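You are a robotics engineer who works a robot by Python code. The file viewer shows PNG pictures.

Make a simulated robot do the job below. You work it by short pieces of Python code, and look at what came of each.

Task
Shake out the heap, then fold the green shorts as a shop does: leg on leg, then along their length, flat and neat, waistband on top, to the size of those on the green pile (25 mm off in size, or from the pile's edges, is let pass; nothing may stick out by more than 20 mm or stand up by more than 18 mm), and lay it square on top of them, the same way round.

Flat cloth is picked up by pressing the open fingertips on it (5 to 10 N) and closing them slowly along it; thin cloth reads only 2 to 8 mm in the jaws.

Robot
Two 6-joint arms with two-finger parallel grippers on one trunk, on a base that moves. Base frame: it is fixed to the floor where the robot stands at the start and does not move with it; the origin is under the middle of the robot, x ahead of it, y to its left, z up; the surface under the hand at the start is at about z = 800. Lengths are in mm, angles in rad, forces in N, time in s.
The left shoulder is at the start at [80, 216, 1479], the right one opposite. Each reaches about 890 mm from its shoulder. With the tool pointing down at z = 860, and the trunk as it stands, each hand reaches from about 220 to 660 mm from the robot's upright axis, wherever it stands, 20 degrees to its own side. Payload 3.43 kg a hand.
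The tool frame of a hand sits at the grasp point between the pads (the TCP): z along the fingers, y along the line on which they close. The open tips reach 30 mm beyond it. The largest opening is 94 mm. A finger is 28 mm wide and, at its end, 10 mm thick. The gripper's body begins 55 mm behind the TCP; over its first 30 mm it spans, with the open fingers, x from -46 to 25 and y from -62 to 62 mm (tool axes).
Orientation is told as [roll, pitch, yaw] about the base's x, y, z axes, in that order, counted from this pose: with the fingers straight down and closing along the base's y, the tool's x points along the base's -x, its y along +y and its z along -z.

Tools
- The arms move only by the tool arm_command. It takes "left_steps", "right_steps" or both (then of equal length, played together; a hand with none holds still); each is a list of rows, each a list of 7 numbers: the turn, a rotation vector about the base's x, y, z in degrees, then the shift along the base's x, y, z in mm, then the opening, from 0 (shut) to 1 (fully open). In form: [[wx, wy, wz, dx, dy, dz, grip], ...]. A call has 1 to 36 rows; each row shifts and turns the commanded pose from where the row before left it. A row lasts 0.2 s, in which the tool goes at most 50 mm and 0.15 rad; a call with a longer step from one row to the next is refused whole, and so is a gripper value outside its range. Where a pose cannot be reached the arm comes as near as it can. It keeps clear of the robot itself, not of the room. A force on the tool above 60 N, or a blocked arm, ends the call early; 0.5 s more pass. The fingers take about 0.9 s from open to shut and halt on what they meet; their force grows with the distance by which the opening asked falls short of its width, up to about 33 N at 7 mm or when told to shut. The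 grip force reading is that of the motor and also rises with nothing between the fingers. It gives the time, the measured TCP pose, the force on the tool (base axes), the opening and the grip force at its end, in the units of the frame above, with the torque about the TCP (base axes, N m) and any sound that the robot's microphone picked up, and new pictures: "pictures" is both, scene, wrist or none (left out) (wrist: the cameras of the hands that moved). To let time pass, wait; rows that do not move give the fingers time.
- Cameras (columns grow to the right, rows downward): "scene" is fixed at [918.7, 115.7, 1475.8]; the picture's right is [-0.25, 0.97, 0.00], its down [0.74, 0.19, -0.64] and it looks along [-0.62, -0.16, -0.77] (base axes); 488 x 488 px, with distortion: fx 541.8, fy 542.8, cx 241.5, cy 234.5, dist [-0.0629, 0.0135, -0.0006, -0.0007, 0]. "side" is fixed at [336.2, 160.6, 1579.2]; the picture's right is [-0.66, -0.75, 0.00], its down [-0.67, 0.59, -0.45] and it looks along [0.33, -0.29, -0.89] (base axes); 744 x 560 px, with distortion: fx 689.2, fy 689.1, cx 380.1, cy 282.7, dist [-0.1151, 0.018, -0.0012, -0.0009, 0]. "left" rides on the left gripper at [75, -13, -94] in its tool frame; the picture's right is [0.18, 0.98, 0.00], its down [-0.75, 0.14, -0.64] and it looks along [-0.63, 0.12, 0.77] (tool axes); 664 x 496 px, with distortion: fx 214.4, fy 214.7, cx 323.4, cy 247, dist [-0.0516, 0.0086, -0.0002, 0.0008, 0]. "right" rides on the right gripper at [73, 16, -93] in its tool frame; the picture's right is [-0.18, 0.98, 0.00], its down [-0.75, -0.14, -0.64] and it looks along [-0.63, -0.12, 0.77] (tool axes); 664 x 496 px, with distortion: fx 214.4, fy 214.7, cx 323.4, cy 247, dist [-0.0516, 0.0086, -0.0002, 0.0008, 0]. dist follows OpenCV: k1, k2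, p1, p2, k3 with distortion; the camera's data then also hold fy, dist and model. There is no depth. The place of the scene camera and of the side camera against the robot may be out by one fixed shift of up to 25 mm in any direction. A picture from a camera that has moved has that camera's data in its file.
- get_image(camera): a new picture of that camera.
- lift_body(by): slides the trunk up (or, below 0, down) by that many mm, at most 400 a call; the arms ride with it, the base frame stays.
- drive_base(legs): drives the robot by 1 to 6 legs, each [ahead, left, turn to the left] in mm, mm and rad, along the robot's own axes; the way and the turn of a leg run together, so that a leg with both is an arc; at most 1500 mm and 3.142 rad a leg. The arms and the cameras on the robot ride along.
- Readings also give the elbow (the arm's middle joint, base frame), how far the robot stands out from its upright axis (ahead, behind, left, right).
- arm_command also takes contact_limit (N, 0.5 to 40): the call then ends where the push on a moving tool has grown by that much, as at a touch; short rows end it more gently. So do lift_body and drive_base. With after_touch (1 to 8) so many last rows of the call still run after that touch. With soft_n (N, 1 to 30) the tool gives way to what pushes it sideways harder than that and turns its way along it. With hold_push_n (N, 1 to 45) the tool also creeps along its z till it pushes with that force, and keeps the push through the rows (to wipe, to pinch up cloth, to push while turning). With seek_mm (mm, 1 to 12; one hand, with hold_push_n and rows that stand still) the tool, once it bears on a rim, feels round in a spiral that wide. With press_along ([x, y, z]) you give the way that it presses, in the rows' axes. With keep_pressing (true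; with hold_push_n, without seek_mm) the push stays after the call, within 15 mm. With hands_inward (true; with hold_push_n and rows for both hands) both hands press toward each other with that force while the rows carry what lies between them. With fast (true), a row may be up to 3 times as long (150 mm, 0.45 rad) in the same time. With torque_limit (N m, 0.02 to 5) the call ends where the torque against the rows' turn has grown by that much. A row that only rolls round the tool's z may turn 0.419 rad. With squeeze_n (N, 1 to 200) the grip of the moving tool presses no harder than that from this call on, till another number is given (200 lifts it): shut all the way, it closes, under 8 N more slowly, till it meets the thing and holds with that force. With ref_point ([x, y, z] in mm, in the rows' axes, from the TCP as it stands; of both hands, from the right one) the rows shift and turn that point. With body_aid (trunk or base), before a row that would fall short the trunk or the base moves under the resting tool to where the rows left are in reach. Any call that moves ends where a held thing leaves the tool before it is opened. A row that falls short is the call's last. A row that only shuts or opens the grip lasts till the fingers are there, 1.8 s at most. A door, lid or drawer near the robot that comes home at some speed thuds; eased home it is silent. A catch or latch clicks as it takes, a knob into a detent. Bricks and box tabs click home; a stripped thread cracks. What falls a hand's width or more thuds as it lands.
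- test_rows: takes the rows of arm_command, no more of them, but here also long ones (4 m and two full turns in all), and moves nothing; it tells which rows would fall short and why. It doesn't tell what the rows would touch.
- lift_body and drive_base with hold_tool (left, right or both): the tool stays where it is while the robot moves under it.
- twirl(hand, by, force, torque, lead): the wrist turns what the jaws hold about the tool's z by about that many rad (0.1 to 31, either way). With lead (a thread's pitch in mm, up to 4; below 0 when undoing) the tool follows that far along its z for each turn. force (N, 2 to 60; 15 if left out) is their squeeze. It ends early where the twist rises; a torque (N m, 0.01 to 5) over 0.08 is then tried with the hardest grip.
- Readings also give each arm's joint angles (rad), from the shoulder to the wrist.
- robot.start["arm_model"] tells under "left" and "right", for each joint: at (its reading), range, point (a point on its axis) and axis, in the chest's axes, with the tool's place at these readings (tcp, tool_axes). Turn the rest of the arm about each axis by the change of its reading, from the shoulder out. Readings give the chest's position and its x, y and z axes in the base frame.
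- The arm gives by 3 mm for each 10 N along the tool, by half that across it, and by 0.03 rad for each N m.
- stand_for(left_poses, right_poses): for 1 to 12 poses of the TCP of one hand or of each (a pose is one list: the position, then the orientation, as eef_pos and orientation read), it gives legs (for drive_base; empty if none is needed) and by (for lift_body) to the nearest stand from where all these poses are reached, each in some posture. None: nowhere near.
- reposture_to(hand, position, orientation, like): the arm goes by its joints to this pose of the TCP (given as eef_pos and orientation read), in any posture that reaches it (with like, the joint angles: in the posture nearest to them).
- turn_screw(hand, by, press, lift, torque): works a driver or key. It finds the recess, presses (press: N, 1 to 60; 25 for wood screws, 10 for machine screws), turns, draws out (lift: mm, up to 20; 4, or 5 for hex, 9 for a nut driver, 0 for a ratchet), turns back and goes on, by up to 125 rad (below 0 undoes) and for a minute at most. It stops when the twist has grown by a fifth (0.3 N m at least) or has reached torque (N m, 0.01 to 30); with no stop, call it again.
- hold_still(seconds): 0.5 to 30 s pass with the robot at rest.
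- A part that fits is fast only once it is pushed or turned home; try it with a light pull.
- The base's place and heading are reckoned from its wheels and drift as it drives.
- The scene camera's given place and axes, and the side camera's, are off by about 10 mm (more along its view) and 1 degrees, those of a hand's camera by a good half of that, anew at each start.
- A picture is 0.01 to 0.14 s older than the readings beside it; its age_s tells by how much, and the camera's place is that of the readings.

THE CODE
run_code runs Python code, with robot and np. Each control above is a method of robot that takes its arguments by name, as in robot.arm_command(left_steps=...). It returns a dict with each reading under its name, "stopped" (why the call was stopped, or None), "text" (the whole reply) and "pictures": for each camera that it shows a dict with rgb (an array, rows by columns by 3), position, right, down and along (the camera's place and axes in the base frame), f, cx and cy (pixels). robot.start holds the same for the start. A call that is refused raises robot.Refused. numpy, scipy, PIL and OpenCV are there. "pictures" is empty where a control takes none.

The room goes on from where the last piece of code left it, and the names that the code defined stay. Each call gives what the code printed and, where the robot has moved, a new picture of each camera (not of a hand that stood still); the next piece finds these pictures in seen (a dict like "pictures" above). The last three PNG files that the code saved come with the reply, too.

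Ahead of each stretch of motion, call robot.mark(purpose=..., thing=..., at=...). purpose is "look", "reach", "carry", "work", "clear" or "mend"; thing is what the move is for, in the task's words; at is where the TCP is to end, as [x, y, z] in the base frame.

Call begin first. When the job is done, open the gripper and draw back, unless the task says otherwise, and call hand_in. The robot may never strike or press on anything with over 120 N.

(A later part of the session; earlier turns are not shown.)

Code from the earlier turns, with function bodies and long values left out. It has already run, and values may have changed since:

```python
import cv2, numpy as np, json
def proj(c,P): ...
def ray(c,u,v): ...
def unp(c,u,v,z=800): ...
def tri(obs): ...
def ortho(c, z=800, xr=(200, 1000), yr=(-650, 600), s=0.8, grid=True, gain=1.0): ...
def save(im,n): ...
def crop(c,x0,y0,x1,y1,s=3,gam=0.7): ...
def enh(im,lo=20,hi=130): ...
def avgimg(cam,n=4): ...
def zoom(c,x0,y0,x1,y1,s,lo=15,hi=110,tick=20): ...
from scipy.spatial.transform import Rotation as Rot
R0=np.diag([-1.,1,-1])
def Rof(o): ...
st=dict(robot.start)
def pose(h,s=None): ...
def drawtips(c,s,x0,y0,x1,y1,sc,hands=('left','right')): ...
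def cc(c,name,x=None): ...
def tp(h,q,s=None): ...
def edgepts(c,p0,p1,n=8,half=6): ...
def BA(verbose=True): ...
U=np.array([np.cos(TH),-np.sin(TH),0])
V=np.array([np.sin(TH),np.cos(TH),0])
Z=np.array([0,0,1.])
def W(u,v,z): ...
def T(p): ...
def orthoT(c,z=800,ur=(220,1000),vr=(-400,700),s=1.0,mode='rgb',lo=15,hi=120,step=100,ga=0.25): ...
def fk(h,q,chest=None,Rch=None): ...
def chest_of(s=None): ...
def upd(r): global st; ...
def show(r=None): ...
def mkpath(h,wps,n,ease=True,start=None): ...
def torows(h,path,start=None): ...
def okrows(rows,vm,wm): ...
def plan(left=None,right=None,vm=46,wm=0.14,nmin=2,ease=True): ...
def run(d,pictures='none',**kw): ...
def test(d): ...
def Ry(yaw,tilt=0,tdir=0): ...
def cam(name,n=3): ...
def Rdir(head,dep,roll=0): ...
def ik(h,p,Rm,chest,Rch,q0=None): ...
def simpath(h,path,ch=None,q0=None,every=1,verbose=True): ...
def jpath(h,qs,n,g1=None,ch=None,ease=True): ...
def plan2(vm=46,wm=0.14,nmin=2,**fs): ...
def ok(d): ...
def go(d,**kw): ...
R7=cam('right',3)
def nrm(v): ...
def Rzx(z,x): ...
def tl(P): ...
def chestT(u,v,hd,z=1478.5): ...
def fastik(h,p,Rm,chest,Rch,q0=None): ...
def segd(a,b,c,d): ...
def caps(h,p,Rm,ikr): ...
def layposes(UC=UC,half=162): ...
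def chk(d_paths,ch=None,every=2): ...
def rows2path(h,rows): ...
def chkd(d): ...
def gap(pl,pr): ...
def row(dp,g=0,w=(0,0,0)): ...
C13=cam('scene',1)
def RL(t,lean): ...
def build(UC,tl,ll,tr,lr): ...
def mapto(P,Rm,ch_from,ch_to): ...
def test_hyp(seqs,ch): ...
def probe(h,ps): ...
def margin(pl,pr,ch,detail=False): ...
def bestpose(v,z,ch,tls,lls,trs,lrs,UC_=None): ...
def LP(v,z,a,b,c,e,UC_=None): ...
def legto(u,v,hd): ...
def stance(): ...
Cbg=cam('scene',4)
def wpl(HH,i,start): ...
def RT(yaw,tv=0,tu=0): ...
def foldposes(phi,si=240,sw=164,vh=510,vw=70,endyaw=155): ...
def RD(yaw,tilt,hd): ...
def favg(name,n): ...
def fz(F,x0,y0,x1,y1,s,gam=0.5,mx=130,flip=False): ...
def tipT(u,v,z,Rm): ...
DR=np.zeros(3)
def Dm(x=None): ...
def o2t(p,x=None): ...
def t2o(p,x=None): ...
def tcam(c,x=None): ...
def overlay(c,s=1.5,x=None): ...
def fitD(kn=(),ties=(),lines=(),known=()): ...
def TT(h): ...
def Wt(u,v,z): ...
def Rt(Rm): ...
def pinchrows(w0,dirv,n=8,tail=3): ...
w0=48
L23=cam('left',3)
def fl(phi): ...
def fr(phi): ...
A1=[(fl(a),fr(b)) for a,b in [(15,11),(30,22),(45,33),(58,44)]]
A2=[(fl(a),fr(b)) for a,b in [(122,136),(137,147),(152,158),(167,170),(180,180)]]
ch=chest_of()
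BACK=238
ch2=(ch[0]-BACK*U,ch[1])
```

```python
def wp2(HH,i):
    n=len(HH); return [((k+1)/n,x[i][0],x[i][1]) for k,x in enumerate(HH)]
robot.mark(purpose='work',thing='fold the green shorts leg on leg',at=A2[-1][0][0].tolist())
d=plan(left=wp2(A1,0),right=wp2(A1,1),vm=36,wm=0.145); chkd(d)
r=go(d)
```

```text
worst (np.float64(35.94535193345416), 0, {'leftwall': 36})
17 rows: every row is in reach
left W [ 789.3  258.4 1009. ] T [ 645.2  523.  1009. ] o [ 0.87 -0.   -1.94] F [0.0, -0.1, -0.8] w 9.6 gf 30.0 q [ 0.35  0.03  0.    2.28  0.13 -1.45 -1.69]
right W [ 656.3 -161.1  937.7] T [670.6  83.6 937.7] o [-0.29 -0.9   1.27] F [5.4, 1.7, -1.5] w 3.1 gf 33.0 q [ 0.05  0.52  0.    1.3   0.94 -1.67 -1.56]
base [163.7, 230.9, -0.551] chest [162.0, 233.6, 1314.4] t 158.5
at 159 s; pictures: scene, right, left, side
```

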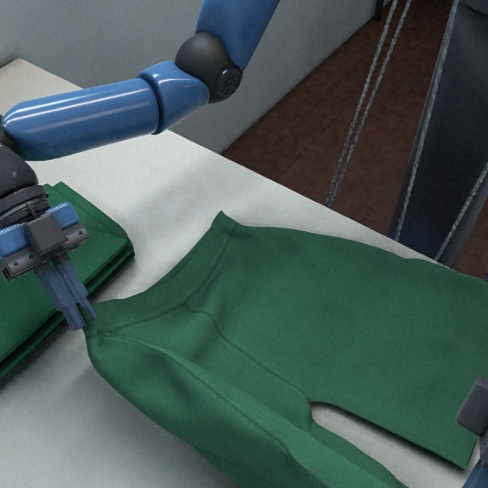

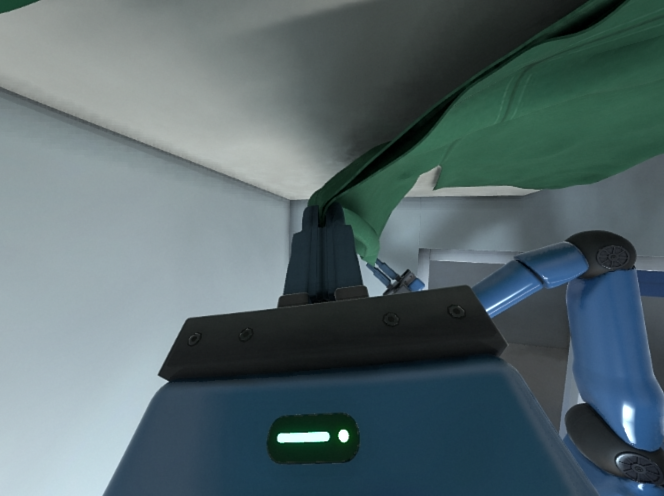

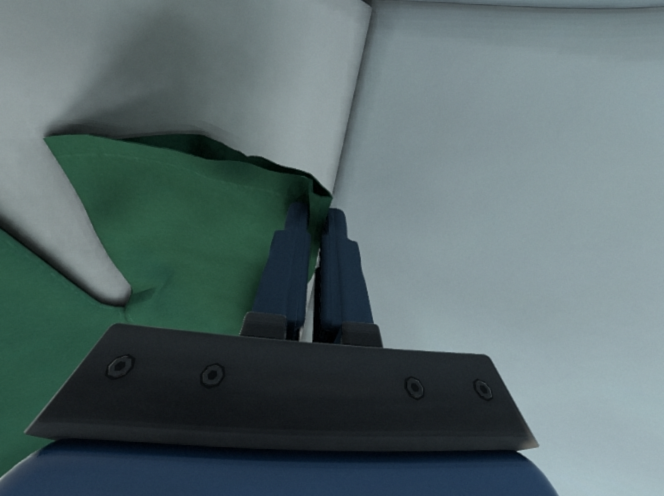

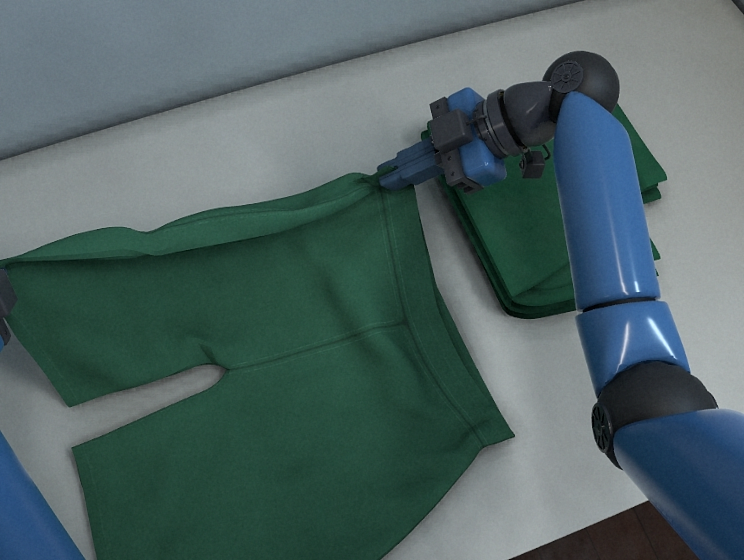

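```python
R24=cam('right',3);S24=cam('side',3)
save(np.hstack([crop(R24,260,140,400,260,4,0.6),crop(S24,330,130,470,250,4,0.6)]),'a.png')
a=st['robot x, y, heading'][2]; dv=Rot.from_euler('z',-a).as_matrix()@(Dm()[0].T@(-232*U)); print(dv)
r=upd(robot.drive_base(legs=[[float(dv[0]),float(dv[1]),0.0]])); show(r); print(stance(),TT('left'),TT('right'))
```

```text
[-227.79  -44.      0.  ]
left W [ 571.8  339.8 1008.6] T [ 413.   521.4 1008.6] o [ 0.87 -0.   -1.94] F [-1.3, 1.9, -0.3] w 9.6 gf 29.5 q [ 0.35  0.03  0.    2.28  0.13 -1.45 -1.69]
right W [438.4 -80.2 937.3] T [438.2  81.5 937.3] o [-0.29 -0.9   1.27] F [6.2, -0.6, 0.3] w 3.1 gf 33.5 q [ 0.05  0.52  0.    1.29  0.94 -1.67 -1.56]
base [-54.8, 319.5, -0.55] chest [-55.6, 315.6, 1314.4] t 161.8
(array([-164.5,  275. , 1314.4]), np.float64(-10.54)) [ 413.8  508.3 1008.6] [437.   68.3 937.3]
at 162 s; pictures: scene, right, left, side, a.png
```

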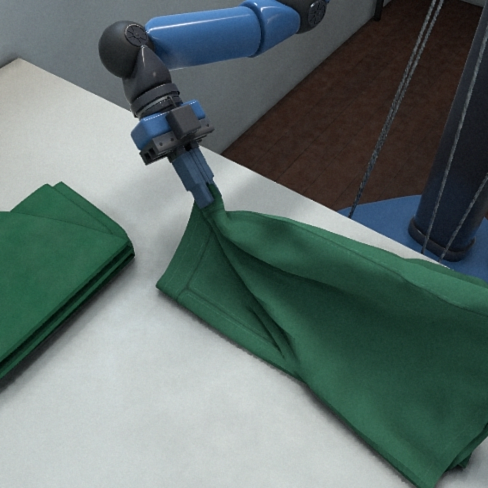

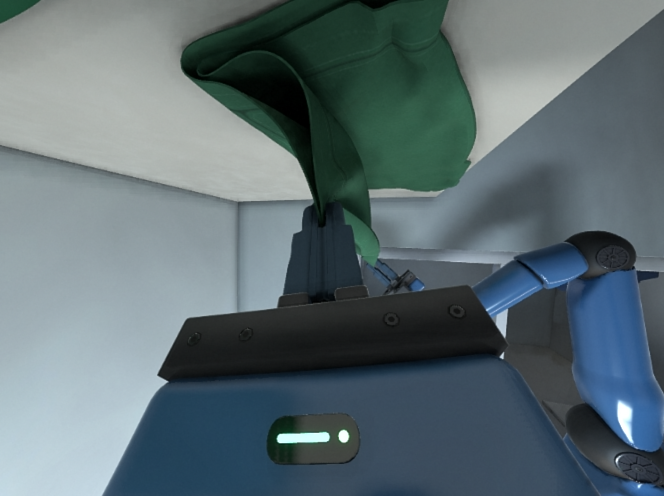

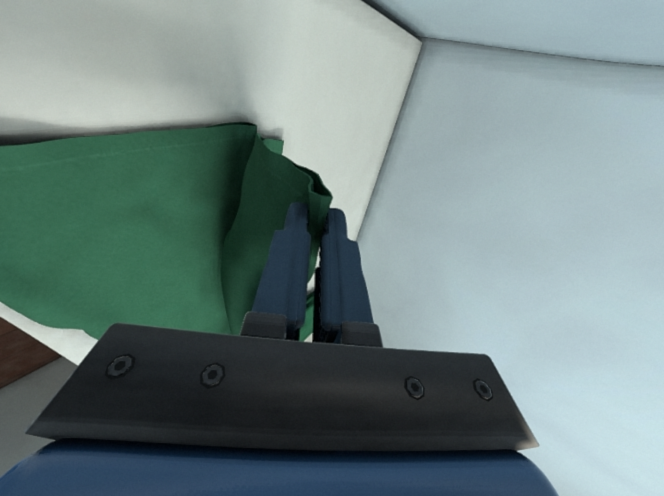

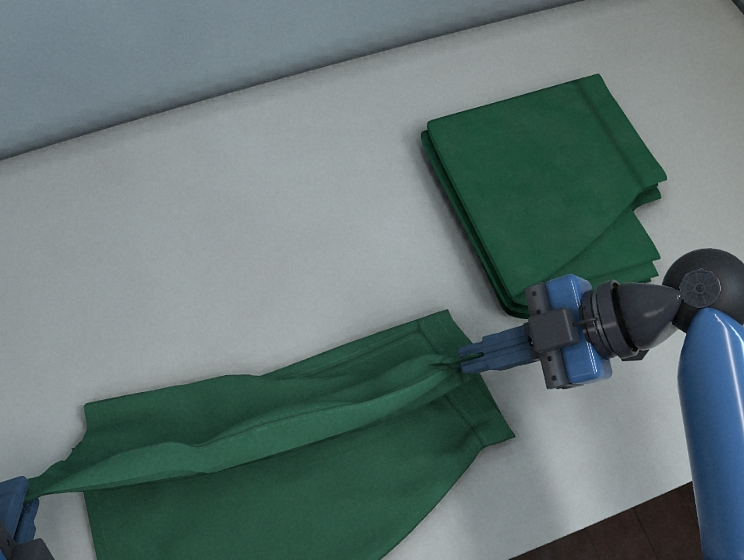

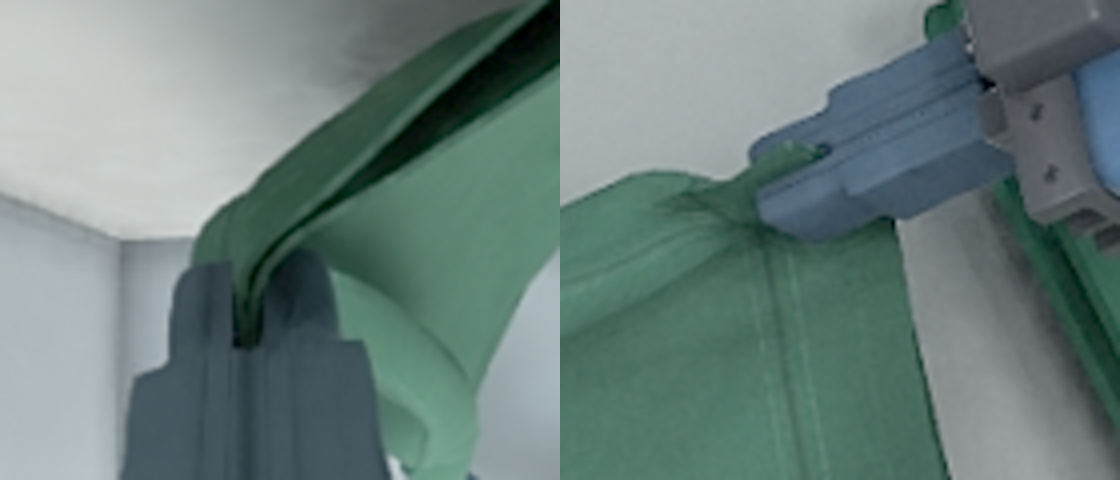

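```python
S25=cam('side',4);C25=cam('scene',4);L25=cam('left',4);R25=cam('right',3)
def stT(s=None):
    s=dict(s or st)
    for h in('left','right'):
        p,Rm=pose(h,s); s[h+'_eef_pos']=o2t(p); s[h+'_orientation']=Rot.from_matrix(Dm()[0]@Rm@R0.T).as_euler('xyz')
    return s
save(np.vstack([np.hstack([drawtips(S25,stT(),430,320,530,400,5.5),drawtips(C25,stT(),160,160,260,240,5.5)]),np.hstack([drawtips(S25,stT(),0,460,100,540,5.5),zoom(S25,440,390,540,470,5.5,10,110)])]),'a.png')
save(overlay(L25),'b.png')
save(orthoT(S25,803,(220,680),(-20,600),1.7,'enh',10,110,step=50),'c.png')
```

```text
at 162 s; pictures: a.png, b.png, c.png
```

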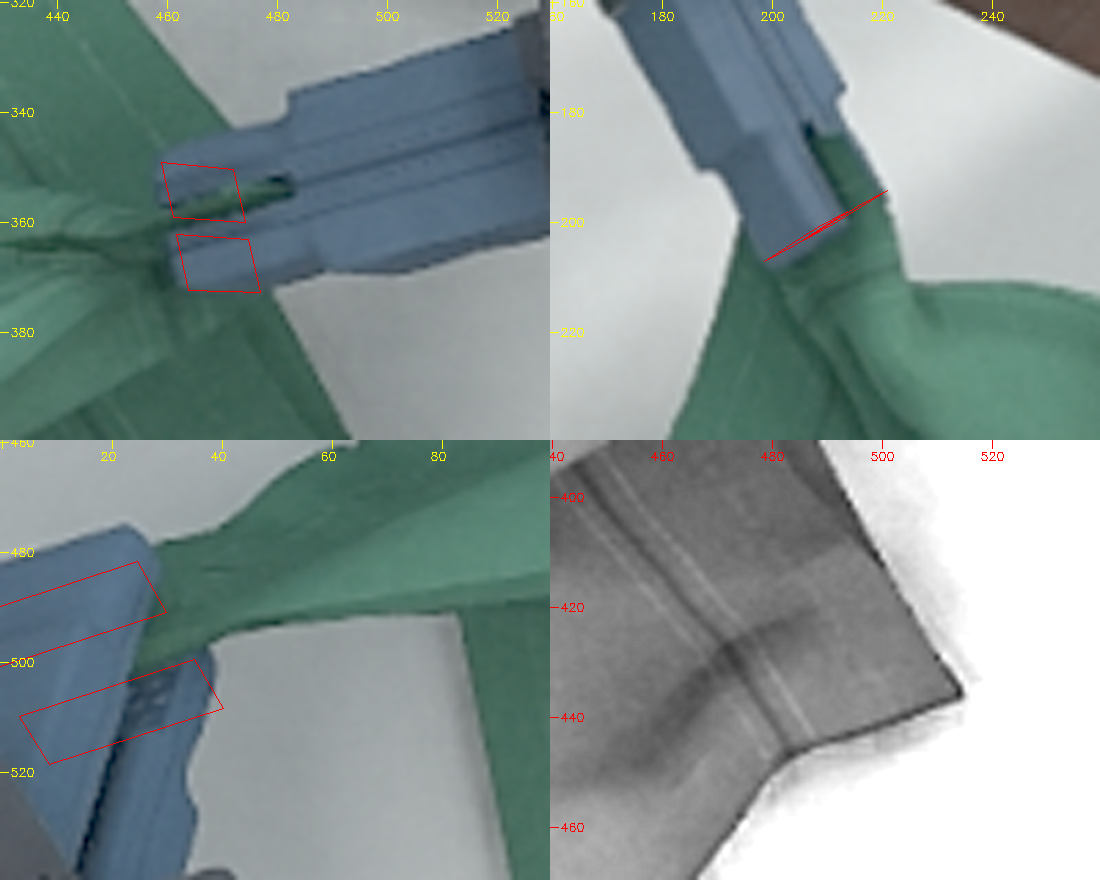

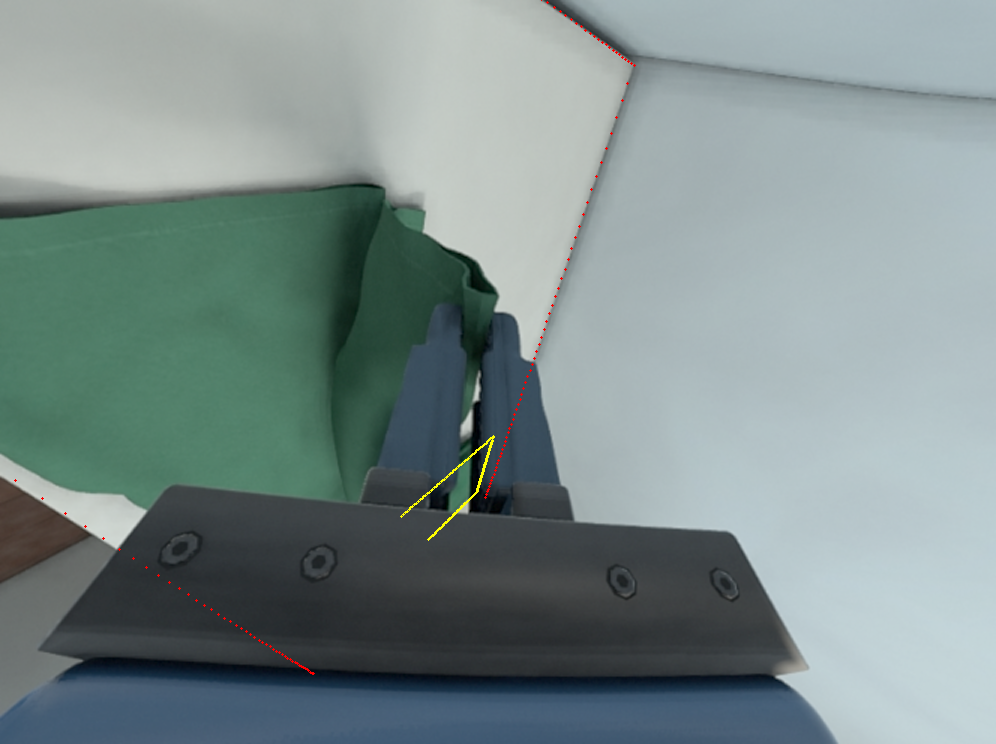

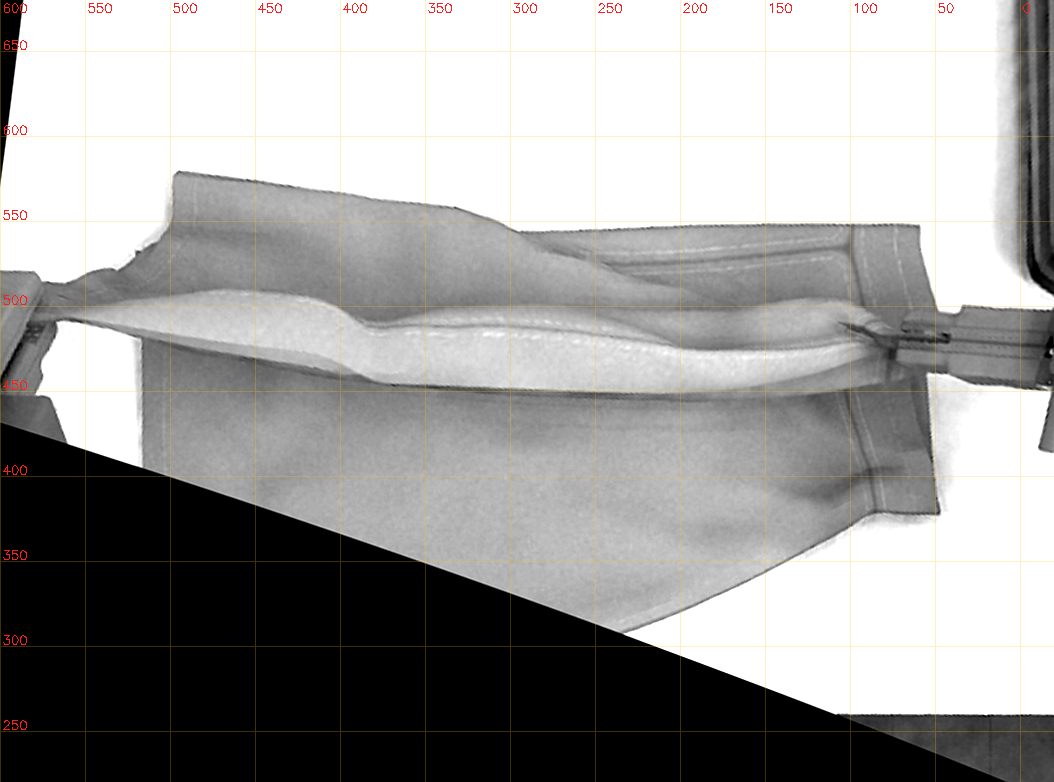

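```python
P,e=tri([(tcam(L25),283,140),(S25,85,403)]);print('top inner corner',T(P).round(),e)
print('lower inner',T(unp(tcam(L25),255,123,805)).round(),'lower hem',T(unp(tcam(L25),5,146,805)).round(),'lower side',[T(unp(tcam(L25),*q,805)).round() for q in [(5,305),(50,328),(85,330)]])
DR[:2]+=(2*U+1*V)[:2]
print(T(o2t(tp('left',(0,0,30)))),T(o2t(tp('right',(0,0,30)))))
def pl_(u,v,z,t): Rl=Rt(RT(-90,0,t)); return Wt(u,v,z)-30*Rl[:,2],Rl
def pr_(u,v,z,yaw,tv,tu): Rr=Rt(RT(yaw,tv,tu)); return Wt(u,v,z)-30*Rr[:,2],Rr
A2=[(pl_(392,503,952,42),pr_(423,85,901,100,46,19)),(pl_(358,498,910,35),pr_(406,79,877,120,41,15)),(pl_(337,494,865,30),pr_(396,73,851,138,36,11)),(pl_(329,492,826,28),pr_(392,69,826,153,33,8))]
d=plan(left=wp2(A2,0),right=wp2(A2,1),vm=30,wm=0.145); chkd(d)
r=go(d)
S26=cam('side',4);C26=cam('scene',4);L26=cam('left',4);R26=cam('right',3)
save(orthoT(S26,806,(220,680),(-20,600),1.7,'enh',10,110,step=50),'a.png');save(orthoT(C26,806,(220,680),(-20,600),1.7,'enh',10,140,step=50),'b.png')
```

```text
top inner corner [578. 494. 805.] [np.float64(1.3777745682296063), np.float64(1.3777745682295321)]
lower inner [529. 518. 805.] lower hem [330. 513. 805.] lower side [array([268., 392., 805.]), array([273., 346., 805.]), array([290., 321., 805.])]
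[438.65 509.15 989.19] [446.14  92.28 919.45]
worst (np.float64(12.610933128358823), 11, {'lefttab': 50, 'leftcol0': 13, 'rightj6': 34})
12 rows: every row is in reach
left W [471.2 358.9 852.2] T [312.2 503.4 852.2] o [ 0.49 -0.   -1.93] F [-0.7, 1.9, 0.8] w 9.9 gf 29.8 q [ 0.3  -0.23  0.    2.17  0.05 -1.45 -1.68]
right W [385.4 -77.9 850.9] T [387.8  64.7 850.9] o [-0.58 -0.12  2.39] F [7.2, -2.6, -0.1] w 3.1 gf 32.6 q [ 0.01  0.41  0.    1.35  0.6  -1.72 -2.81]
base [-54.6, 319.4, -0.55] chest [-55.5, 315.7, 1314.4] t 165.3
at 165 s; pictures: scene, right, left, side, a.png, b.png
```

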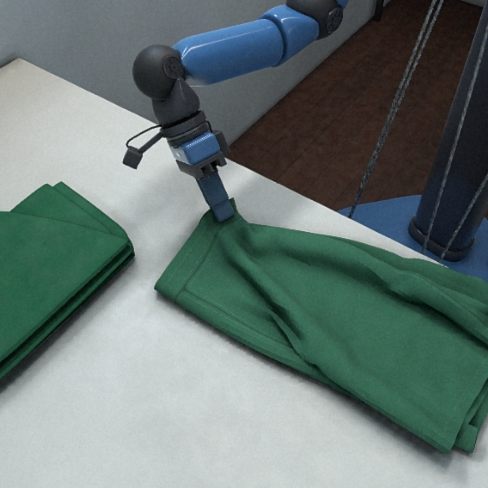

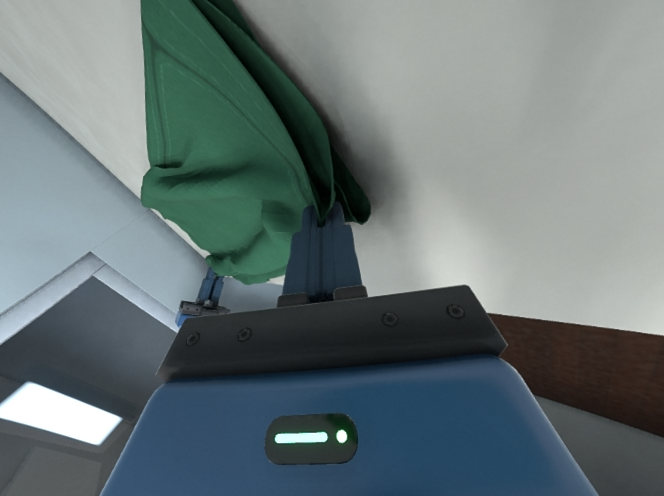

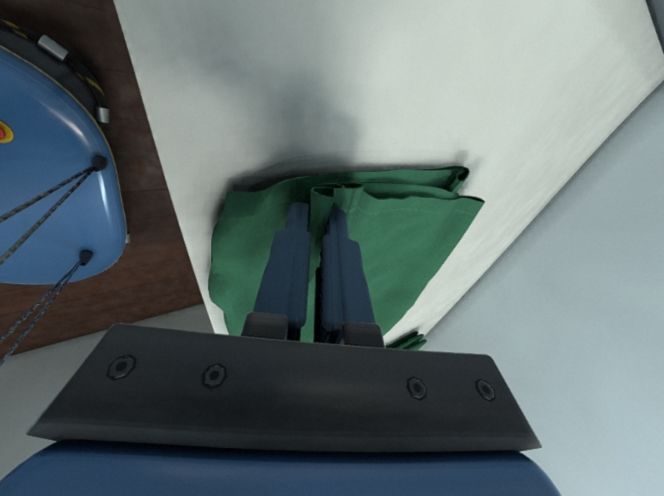

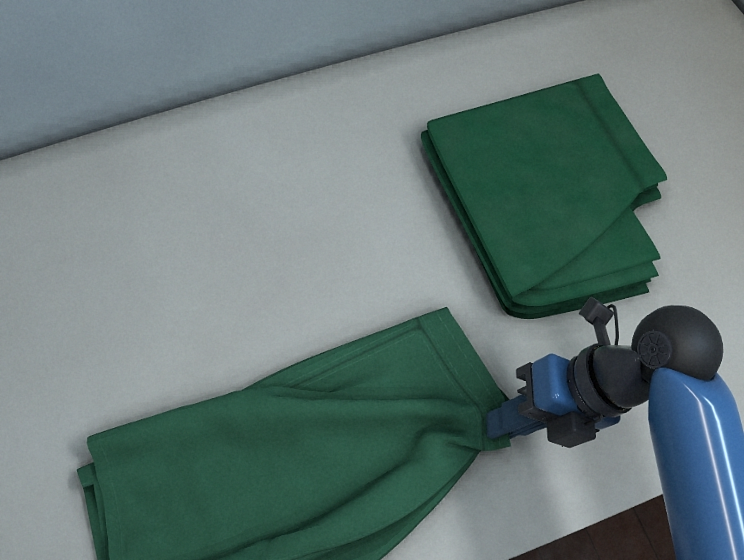

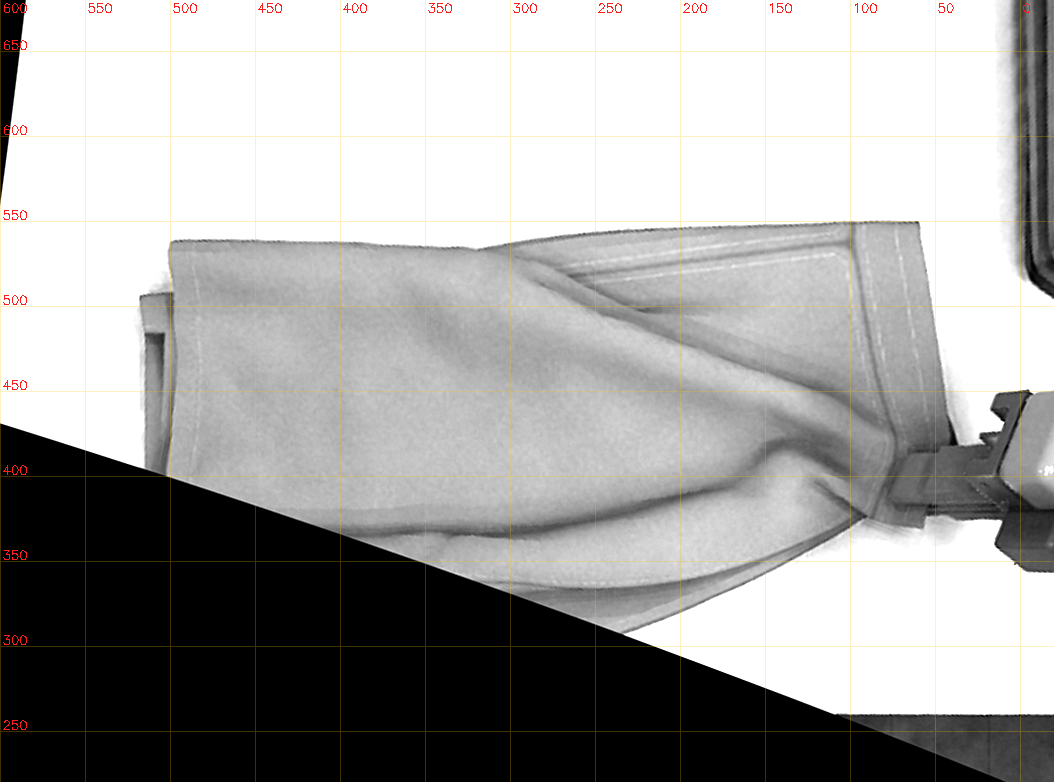

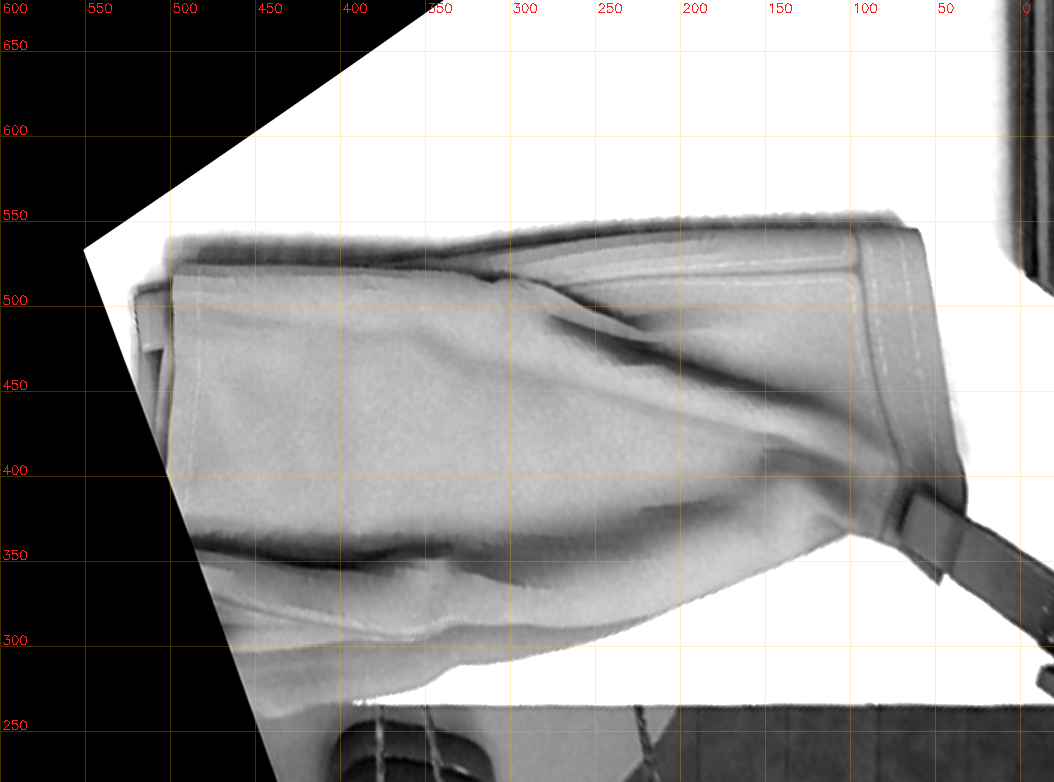

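```python
F=favg('left',8)
save(fz(F,210,140,500,260,4.2,0.8,130,True),'a.png')
save(np.vstack([zoom(L25,200,100,360,230,5,10,120,10)]),'b.png')
save(zoom(R26,120,0,400,300,3.5,10,130),'c.png')
print(T(tcam(L26)['position']))
for q in [(484,201),(469,170),(447,178),(233,186),(310,188),(362,186)]: print(q,[T(unp(tcam(L26),*q,z)).round()[:2].tolist() for z in (803,812,825)])
```

```text
[270.72 565.7  916.12]
(484, 201) [[604.0, 471.0], [577.0, 479.0], [539.0, 489.0]]
(469, 170) [[516.0, 515.0], [496.0, 519.0], [468.0, 525.0]]
(447, 178) [[483.0, 507.0], [466.0, 512.0], [442.0, 519.0]]
(233, 186) [[287.0, 510.0], [286.0, 515.0], [284.0, 521.0]]
(310, 188) [[334.0, 506.0], [329.0, 510.0], [322.0, 517.0]]
(362, 186) [[377.0, 504.0], [369.0, 509.0], [357.0, 516.0]]
at 165 s; pictures: a.png, b.png, c.png
```

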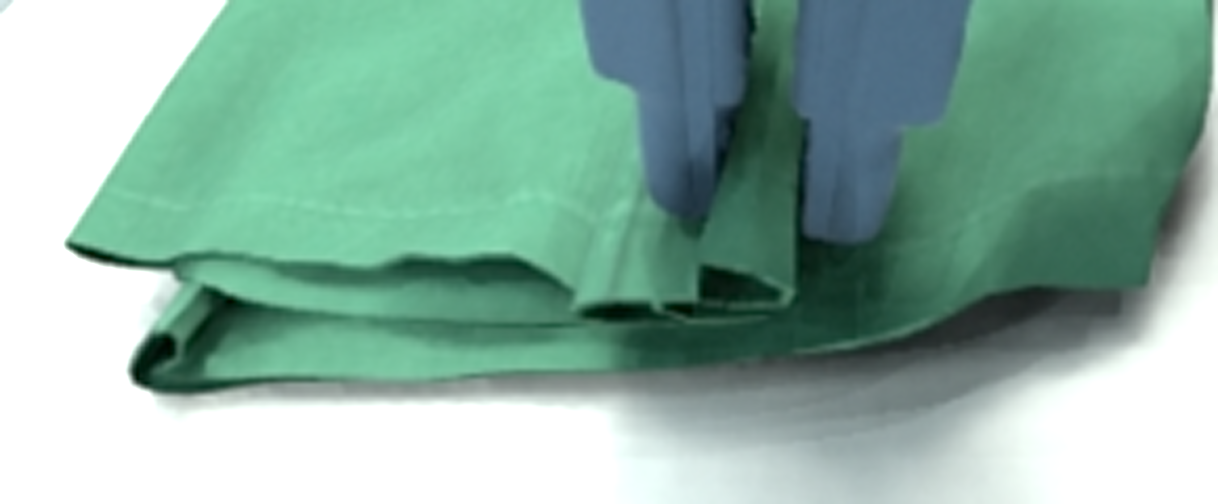

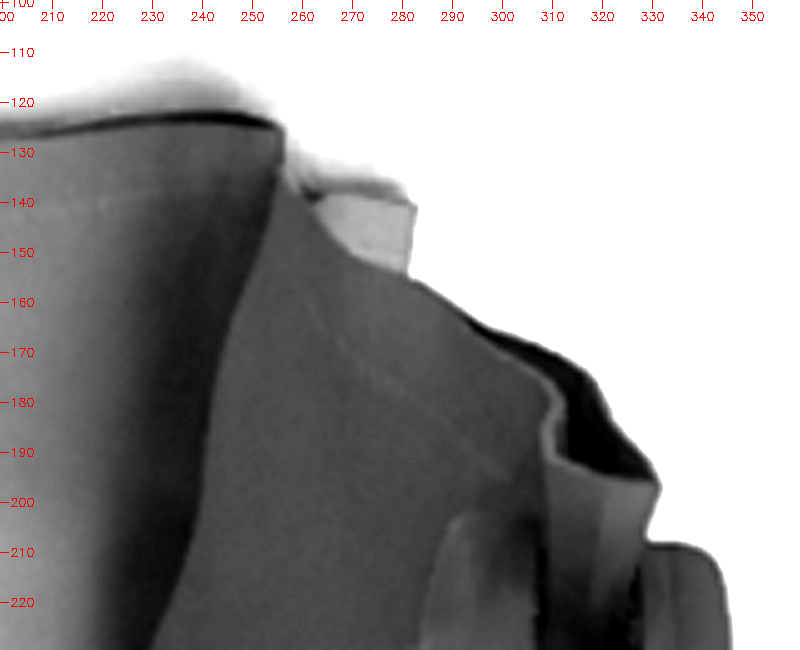

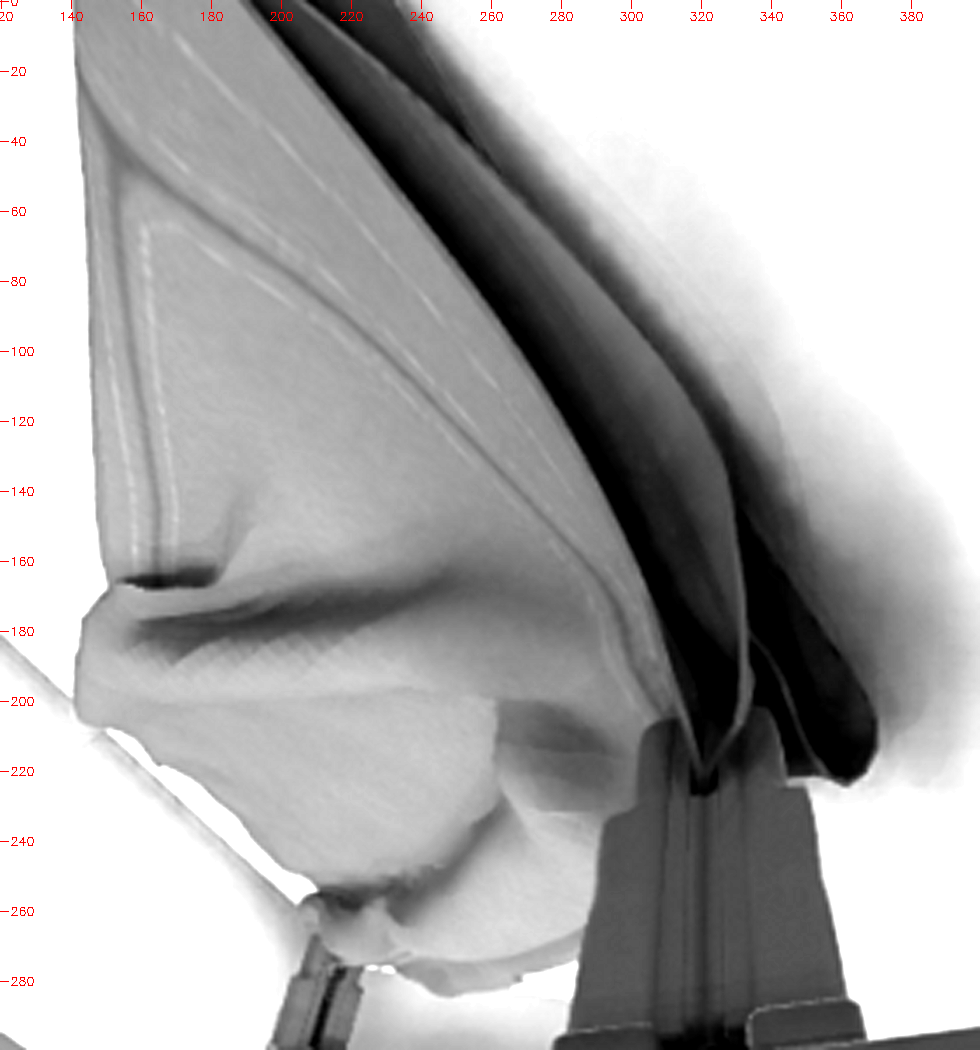

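```python
A3=[(pl_(342,499,885,33),pr_(401,78,868,135,38,12)),(pl_(392,506,975,42),pr_(436,85,932,112,44,18)),(pl_(462,509,1030,50),pr_(483,88,972,95,48,24)),(pl_(512,510,1043,54),pr_(520,88,984,85,50,28))]
robot.mark(purpose='mend',thing='lay the upper leg of the green shorts anew, without creases',at=A3[-1][0][0].tolist())
d=plan(left=wp2(A3,0),right=wp2(A3,1),vm=36,wm=0.145); chkd(d)
r=go(d)
S27=cam('side',4);C27=cam('scene',4);L27=cam('left',4);R27=cam('right',3)
save(zoom(L27,60,60,400,340,3.4,10,120),'a.png');save(zoom(C27,130,170,488,488,3,10,130),'b.png')
```

```text
worst (np.float64(11.808756684580658), 1, {'lefttab': 50, 'leftcol0': 12, 'rightj5': 51})
16 rows: every row is in reach
left W [ 639.3  315.4 1061.4] T [ 484.7  522.7 1061.4] o [ 0.94  0.   -1.93] F [-1.2, 1.9, 0.1] w 9.6 gf 29.7 q [ 0.32  0.26  0.    2.15  0.11 -1.47 -1.66]
right W [ 503.8 -109.5 1000.1] T [ 509.7   77.4 1000.1] o [-0.62 -0.8   1.63] F [7.1, -0.6, -1.0] w 3.1 gf 33.1 q [ 0.04  0.74  0.    1.09  0.95 -1.6  -1.79]
base [-54.6, 319.4, -0.55] chest [-55.1, 315.4, 1314.4] t 169.4
at 170 s; pictures: scene, right, left, side, a.png, b.png
```

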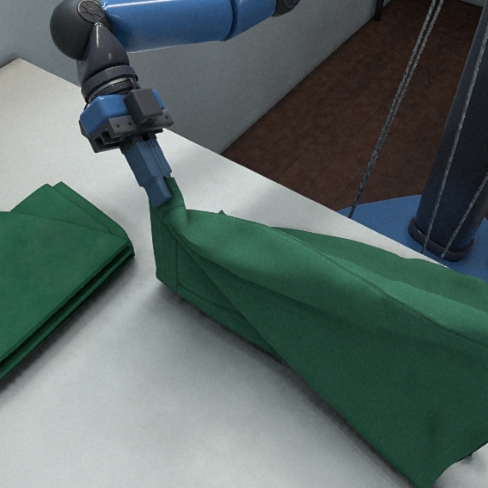

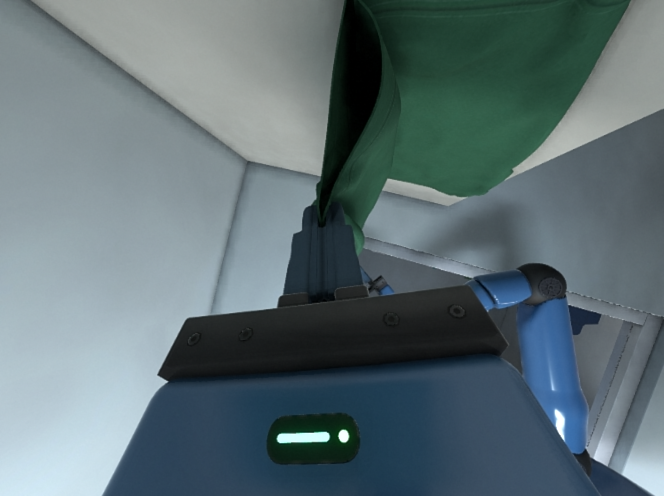

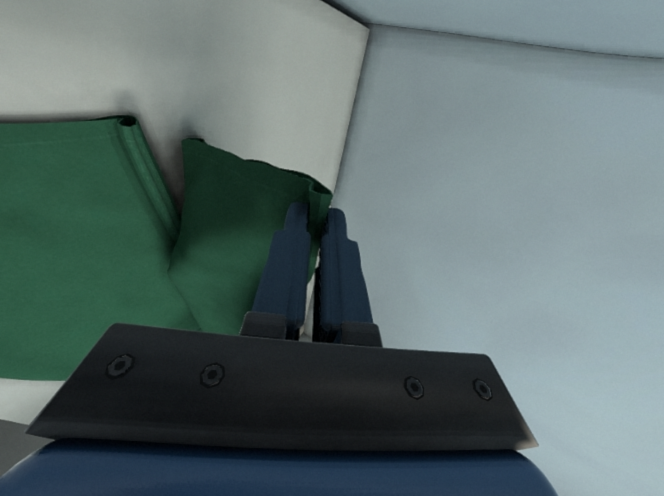

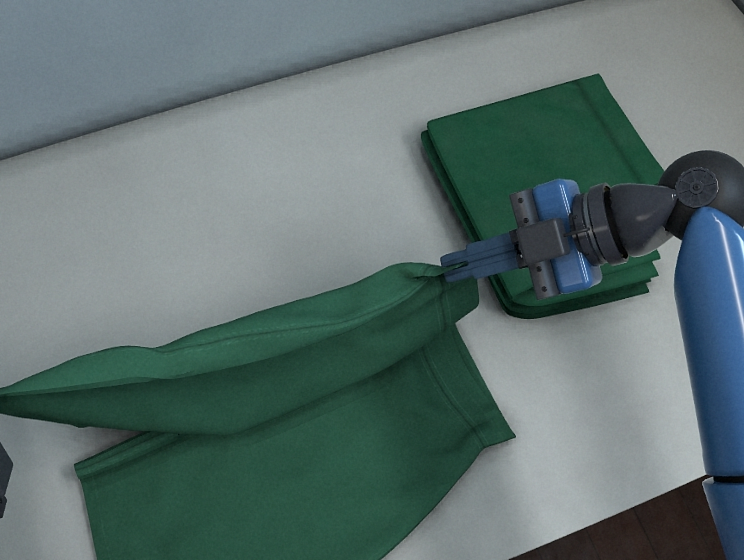

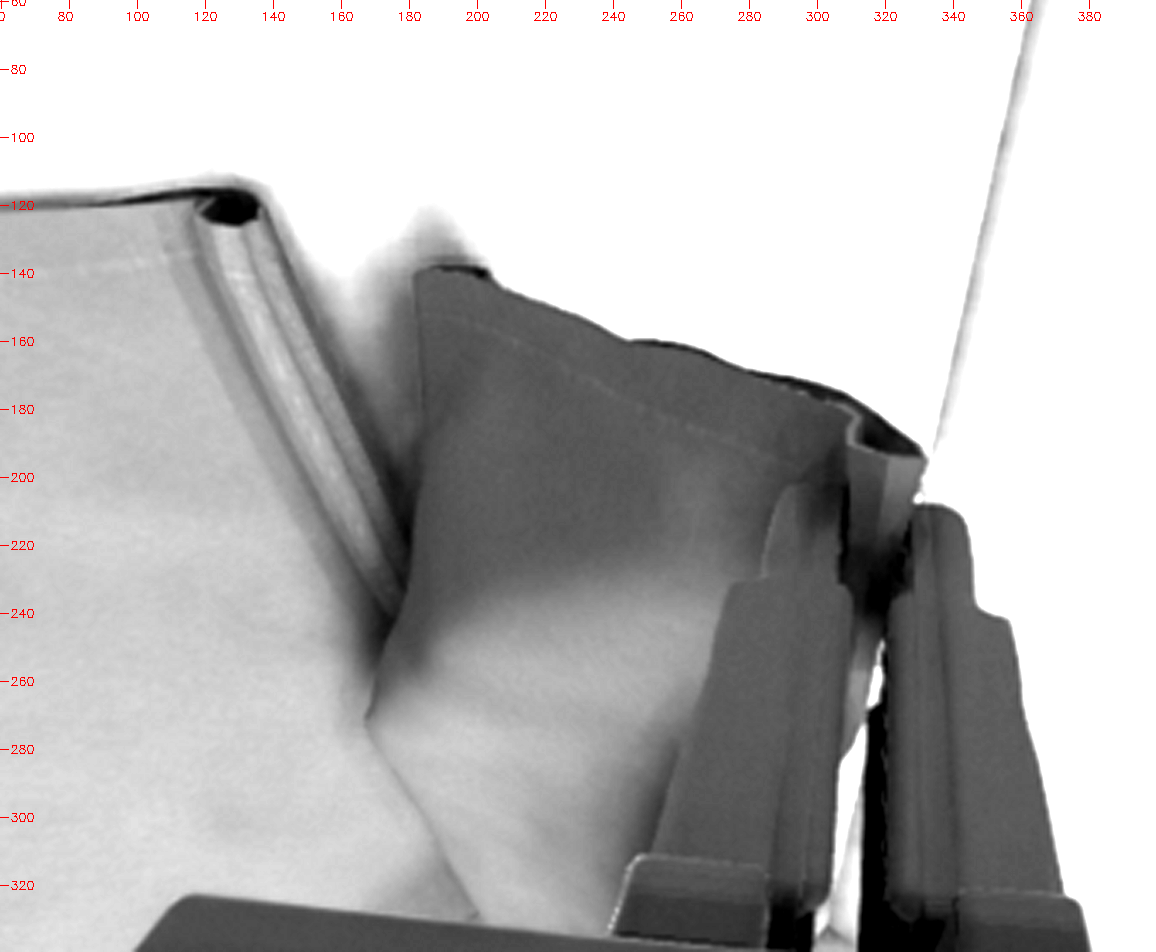

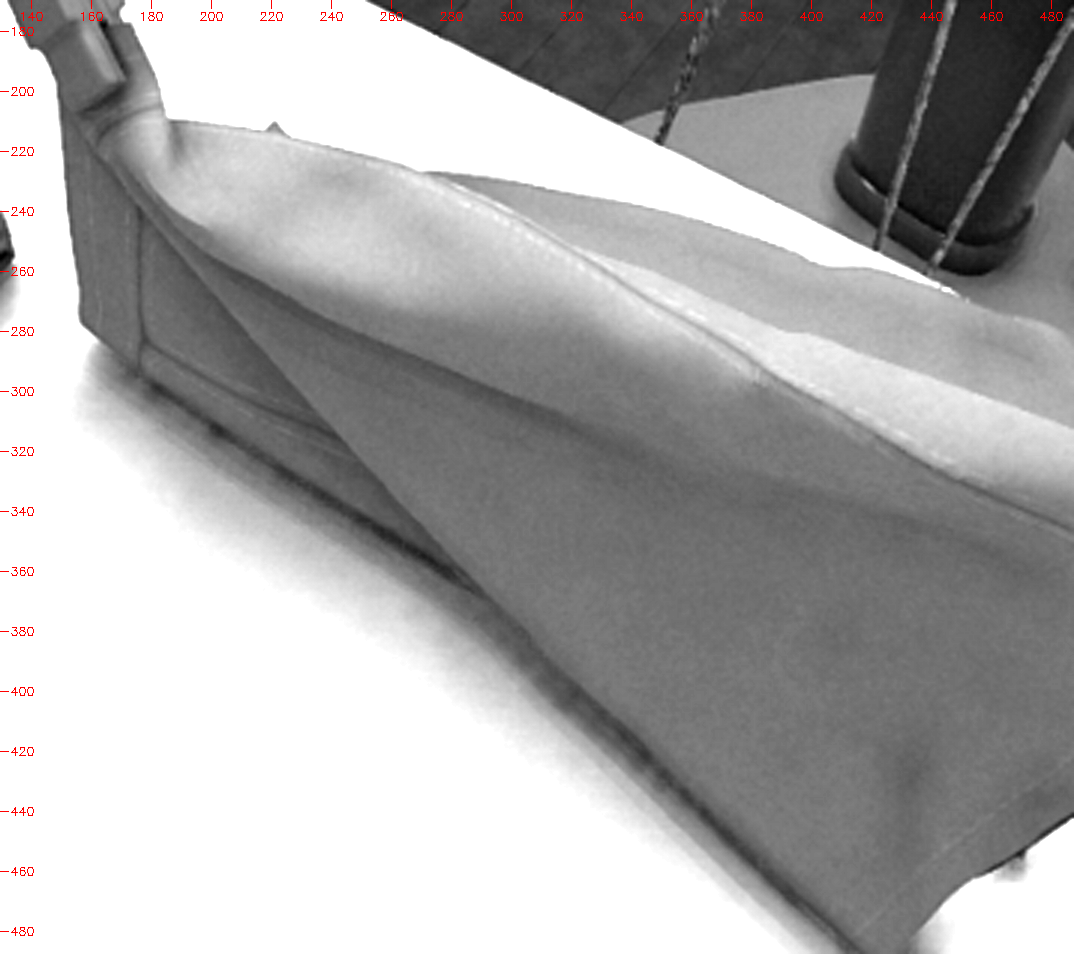

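```python
print([ (T(P).round(),np.round(e,1)) for P,e in [tri([(tcam(L27),183,140),(S27,82,427)]),tri([(tcam(L27),168,271),(S27,238,435)])]])
d=plan(left=[(1,*pl_(525,521,1035,54))],right=[(1,*pr_(528,84,976,85,50,28))],vm=10); chkd(d)
r=go(d)
a=st['robot x, y, heading'][2]; dv=Rot.from_euler('z',-a).as_matrix()@(Dm()[0].T@(125*U))
r=upd(robot.drive_base(legs=[[float(dv[0]),float(dv[1]),0.0]])); show(r); print(stance(),TT('left'),TT('right'))
S28=cam('side',4);C28=cam('scene',4);L28=cam('left',4);R28=cam('right',3)
save(zoom(L28,0,60,400,360,3,10,120),'a.png');save(orthoT(S28,803,(220,780),(-20,600),1.7,'enh',10,110,step=50),'b.png')
```

```text
[(array([545., 497., 825.]), array([0.2, 0.2])), (array([478., 333., 835.]), array([2.1, 2.1]))]
worst (np.float64(27.916647332408616), 1, {'leftwall': 28})
2 rows: every row is in reach
left W [ 654.8  320.5 1052. ] T [ 497.4  533.  1052. ] o [ 0.94  0.   -1.93] F [-3.0, -1.0, -0.8] w 9.6 gf 29.9 q [ 0.34  0.26  0.    2.09  0.12 -1.42 -1.68]
right W [ 511.  -115.9  992.9] T [518.7  74.  992.9] o [-0.62 -0.8   1.63] F [6.7, 2.4, -1.0] w 3.1 gf 32.8 q [ 0.04  0.77  0.    1.    0.96 -1.57 -1.84]
base [-54.6, 319.4, -0.55] chest [-55.0, 315.4, 1314.4] t 170.6
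left W [ 770.3  275.2 1052.3] T [ 621.4  531.9 1052.3] o [ 0.95  0.   -1.93] F [-1.3, -0.2, -1.5] w 9.6 gf 29.5 q [ 0.34  0.26  0.    2.09  0.12 -1.41 -1.68]
right W [ 624.4 -161.4  993. ] T [640.9  72.  993. ] o [-0.62 -0.8   1.62] F [7.2, 1.4, 0.4] w 3.1 gf 32.7 q [ 0.04  0.77  0.    1.    0.96 -1.57 -1.84]
base [59.6, 272.4, -0.551] chest [60.1, 271.5, 1314.4] t 173.4
(array([ -40.7,  275.1, 1314.4]), np.float64(-10.7)) [ 624.3  518.8 1052.3] [641.6  58.8 993. ]
at 175 s; pictures: scene, right, left, side, a.png, b.png
```

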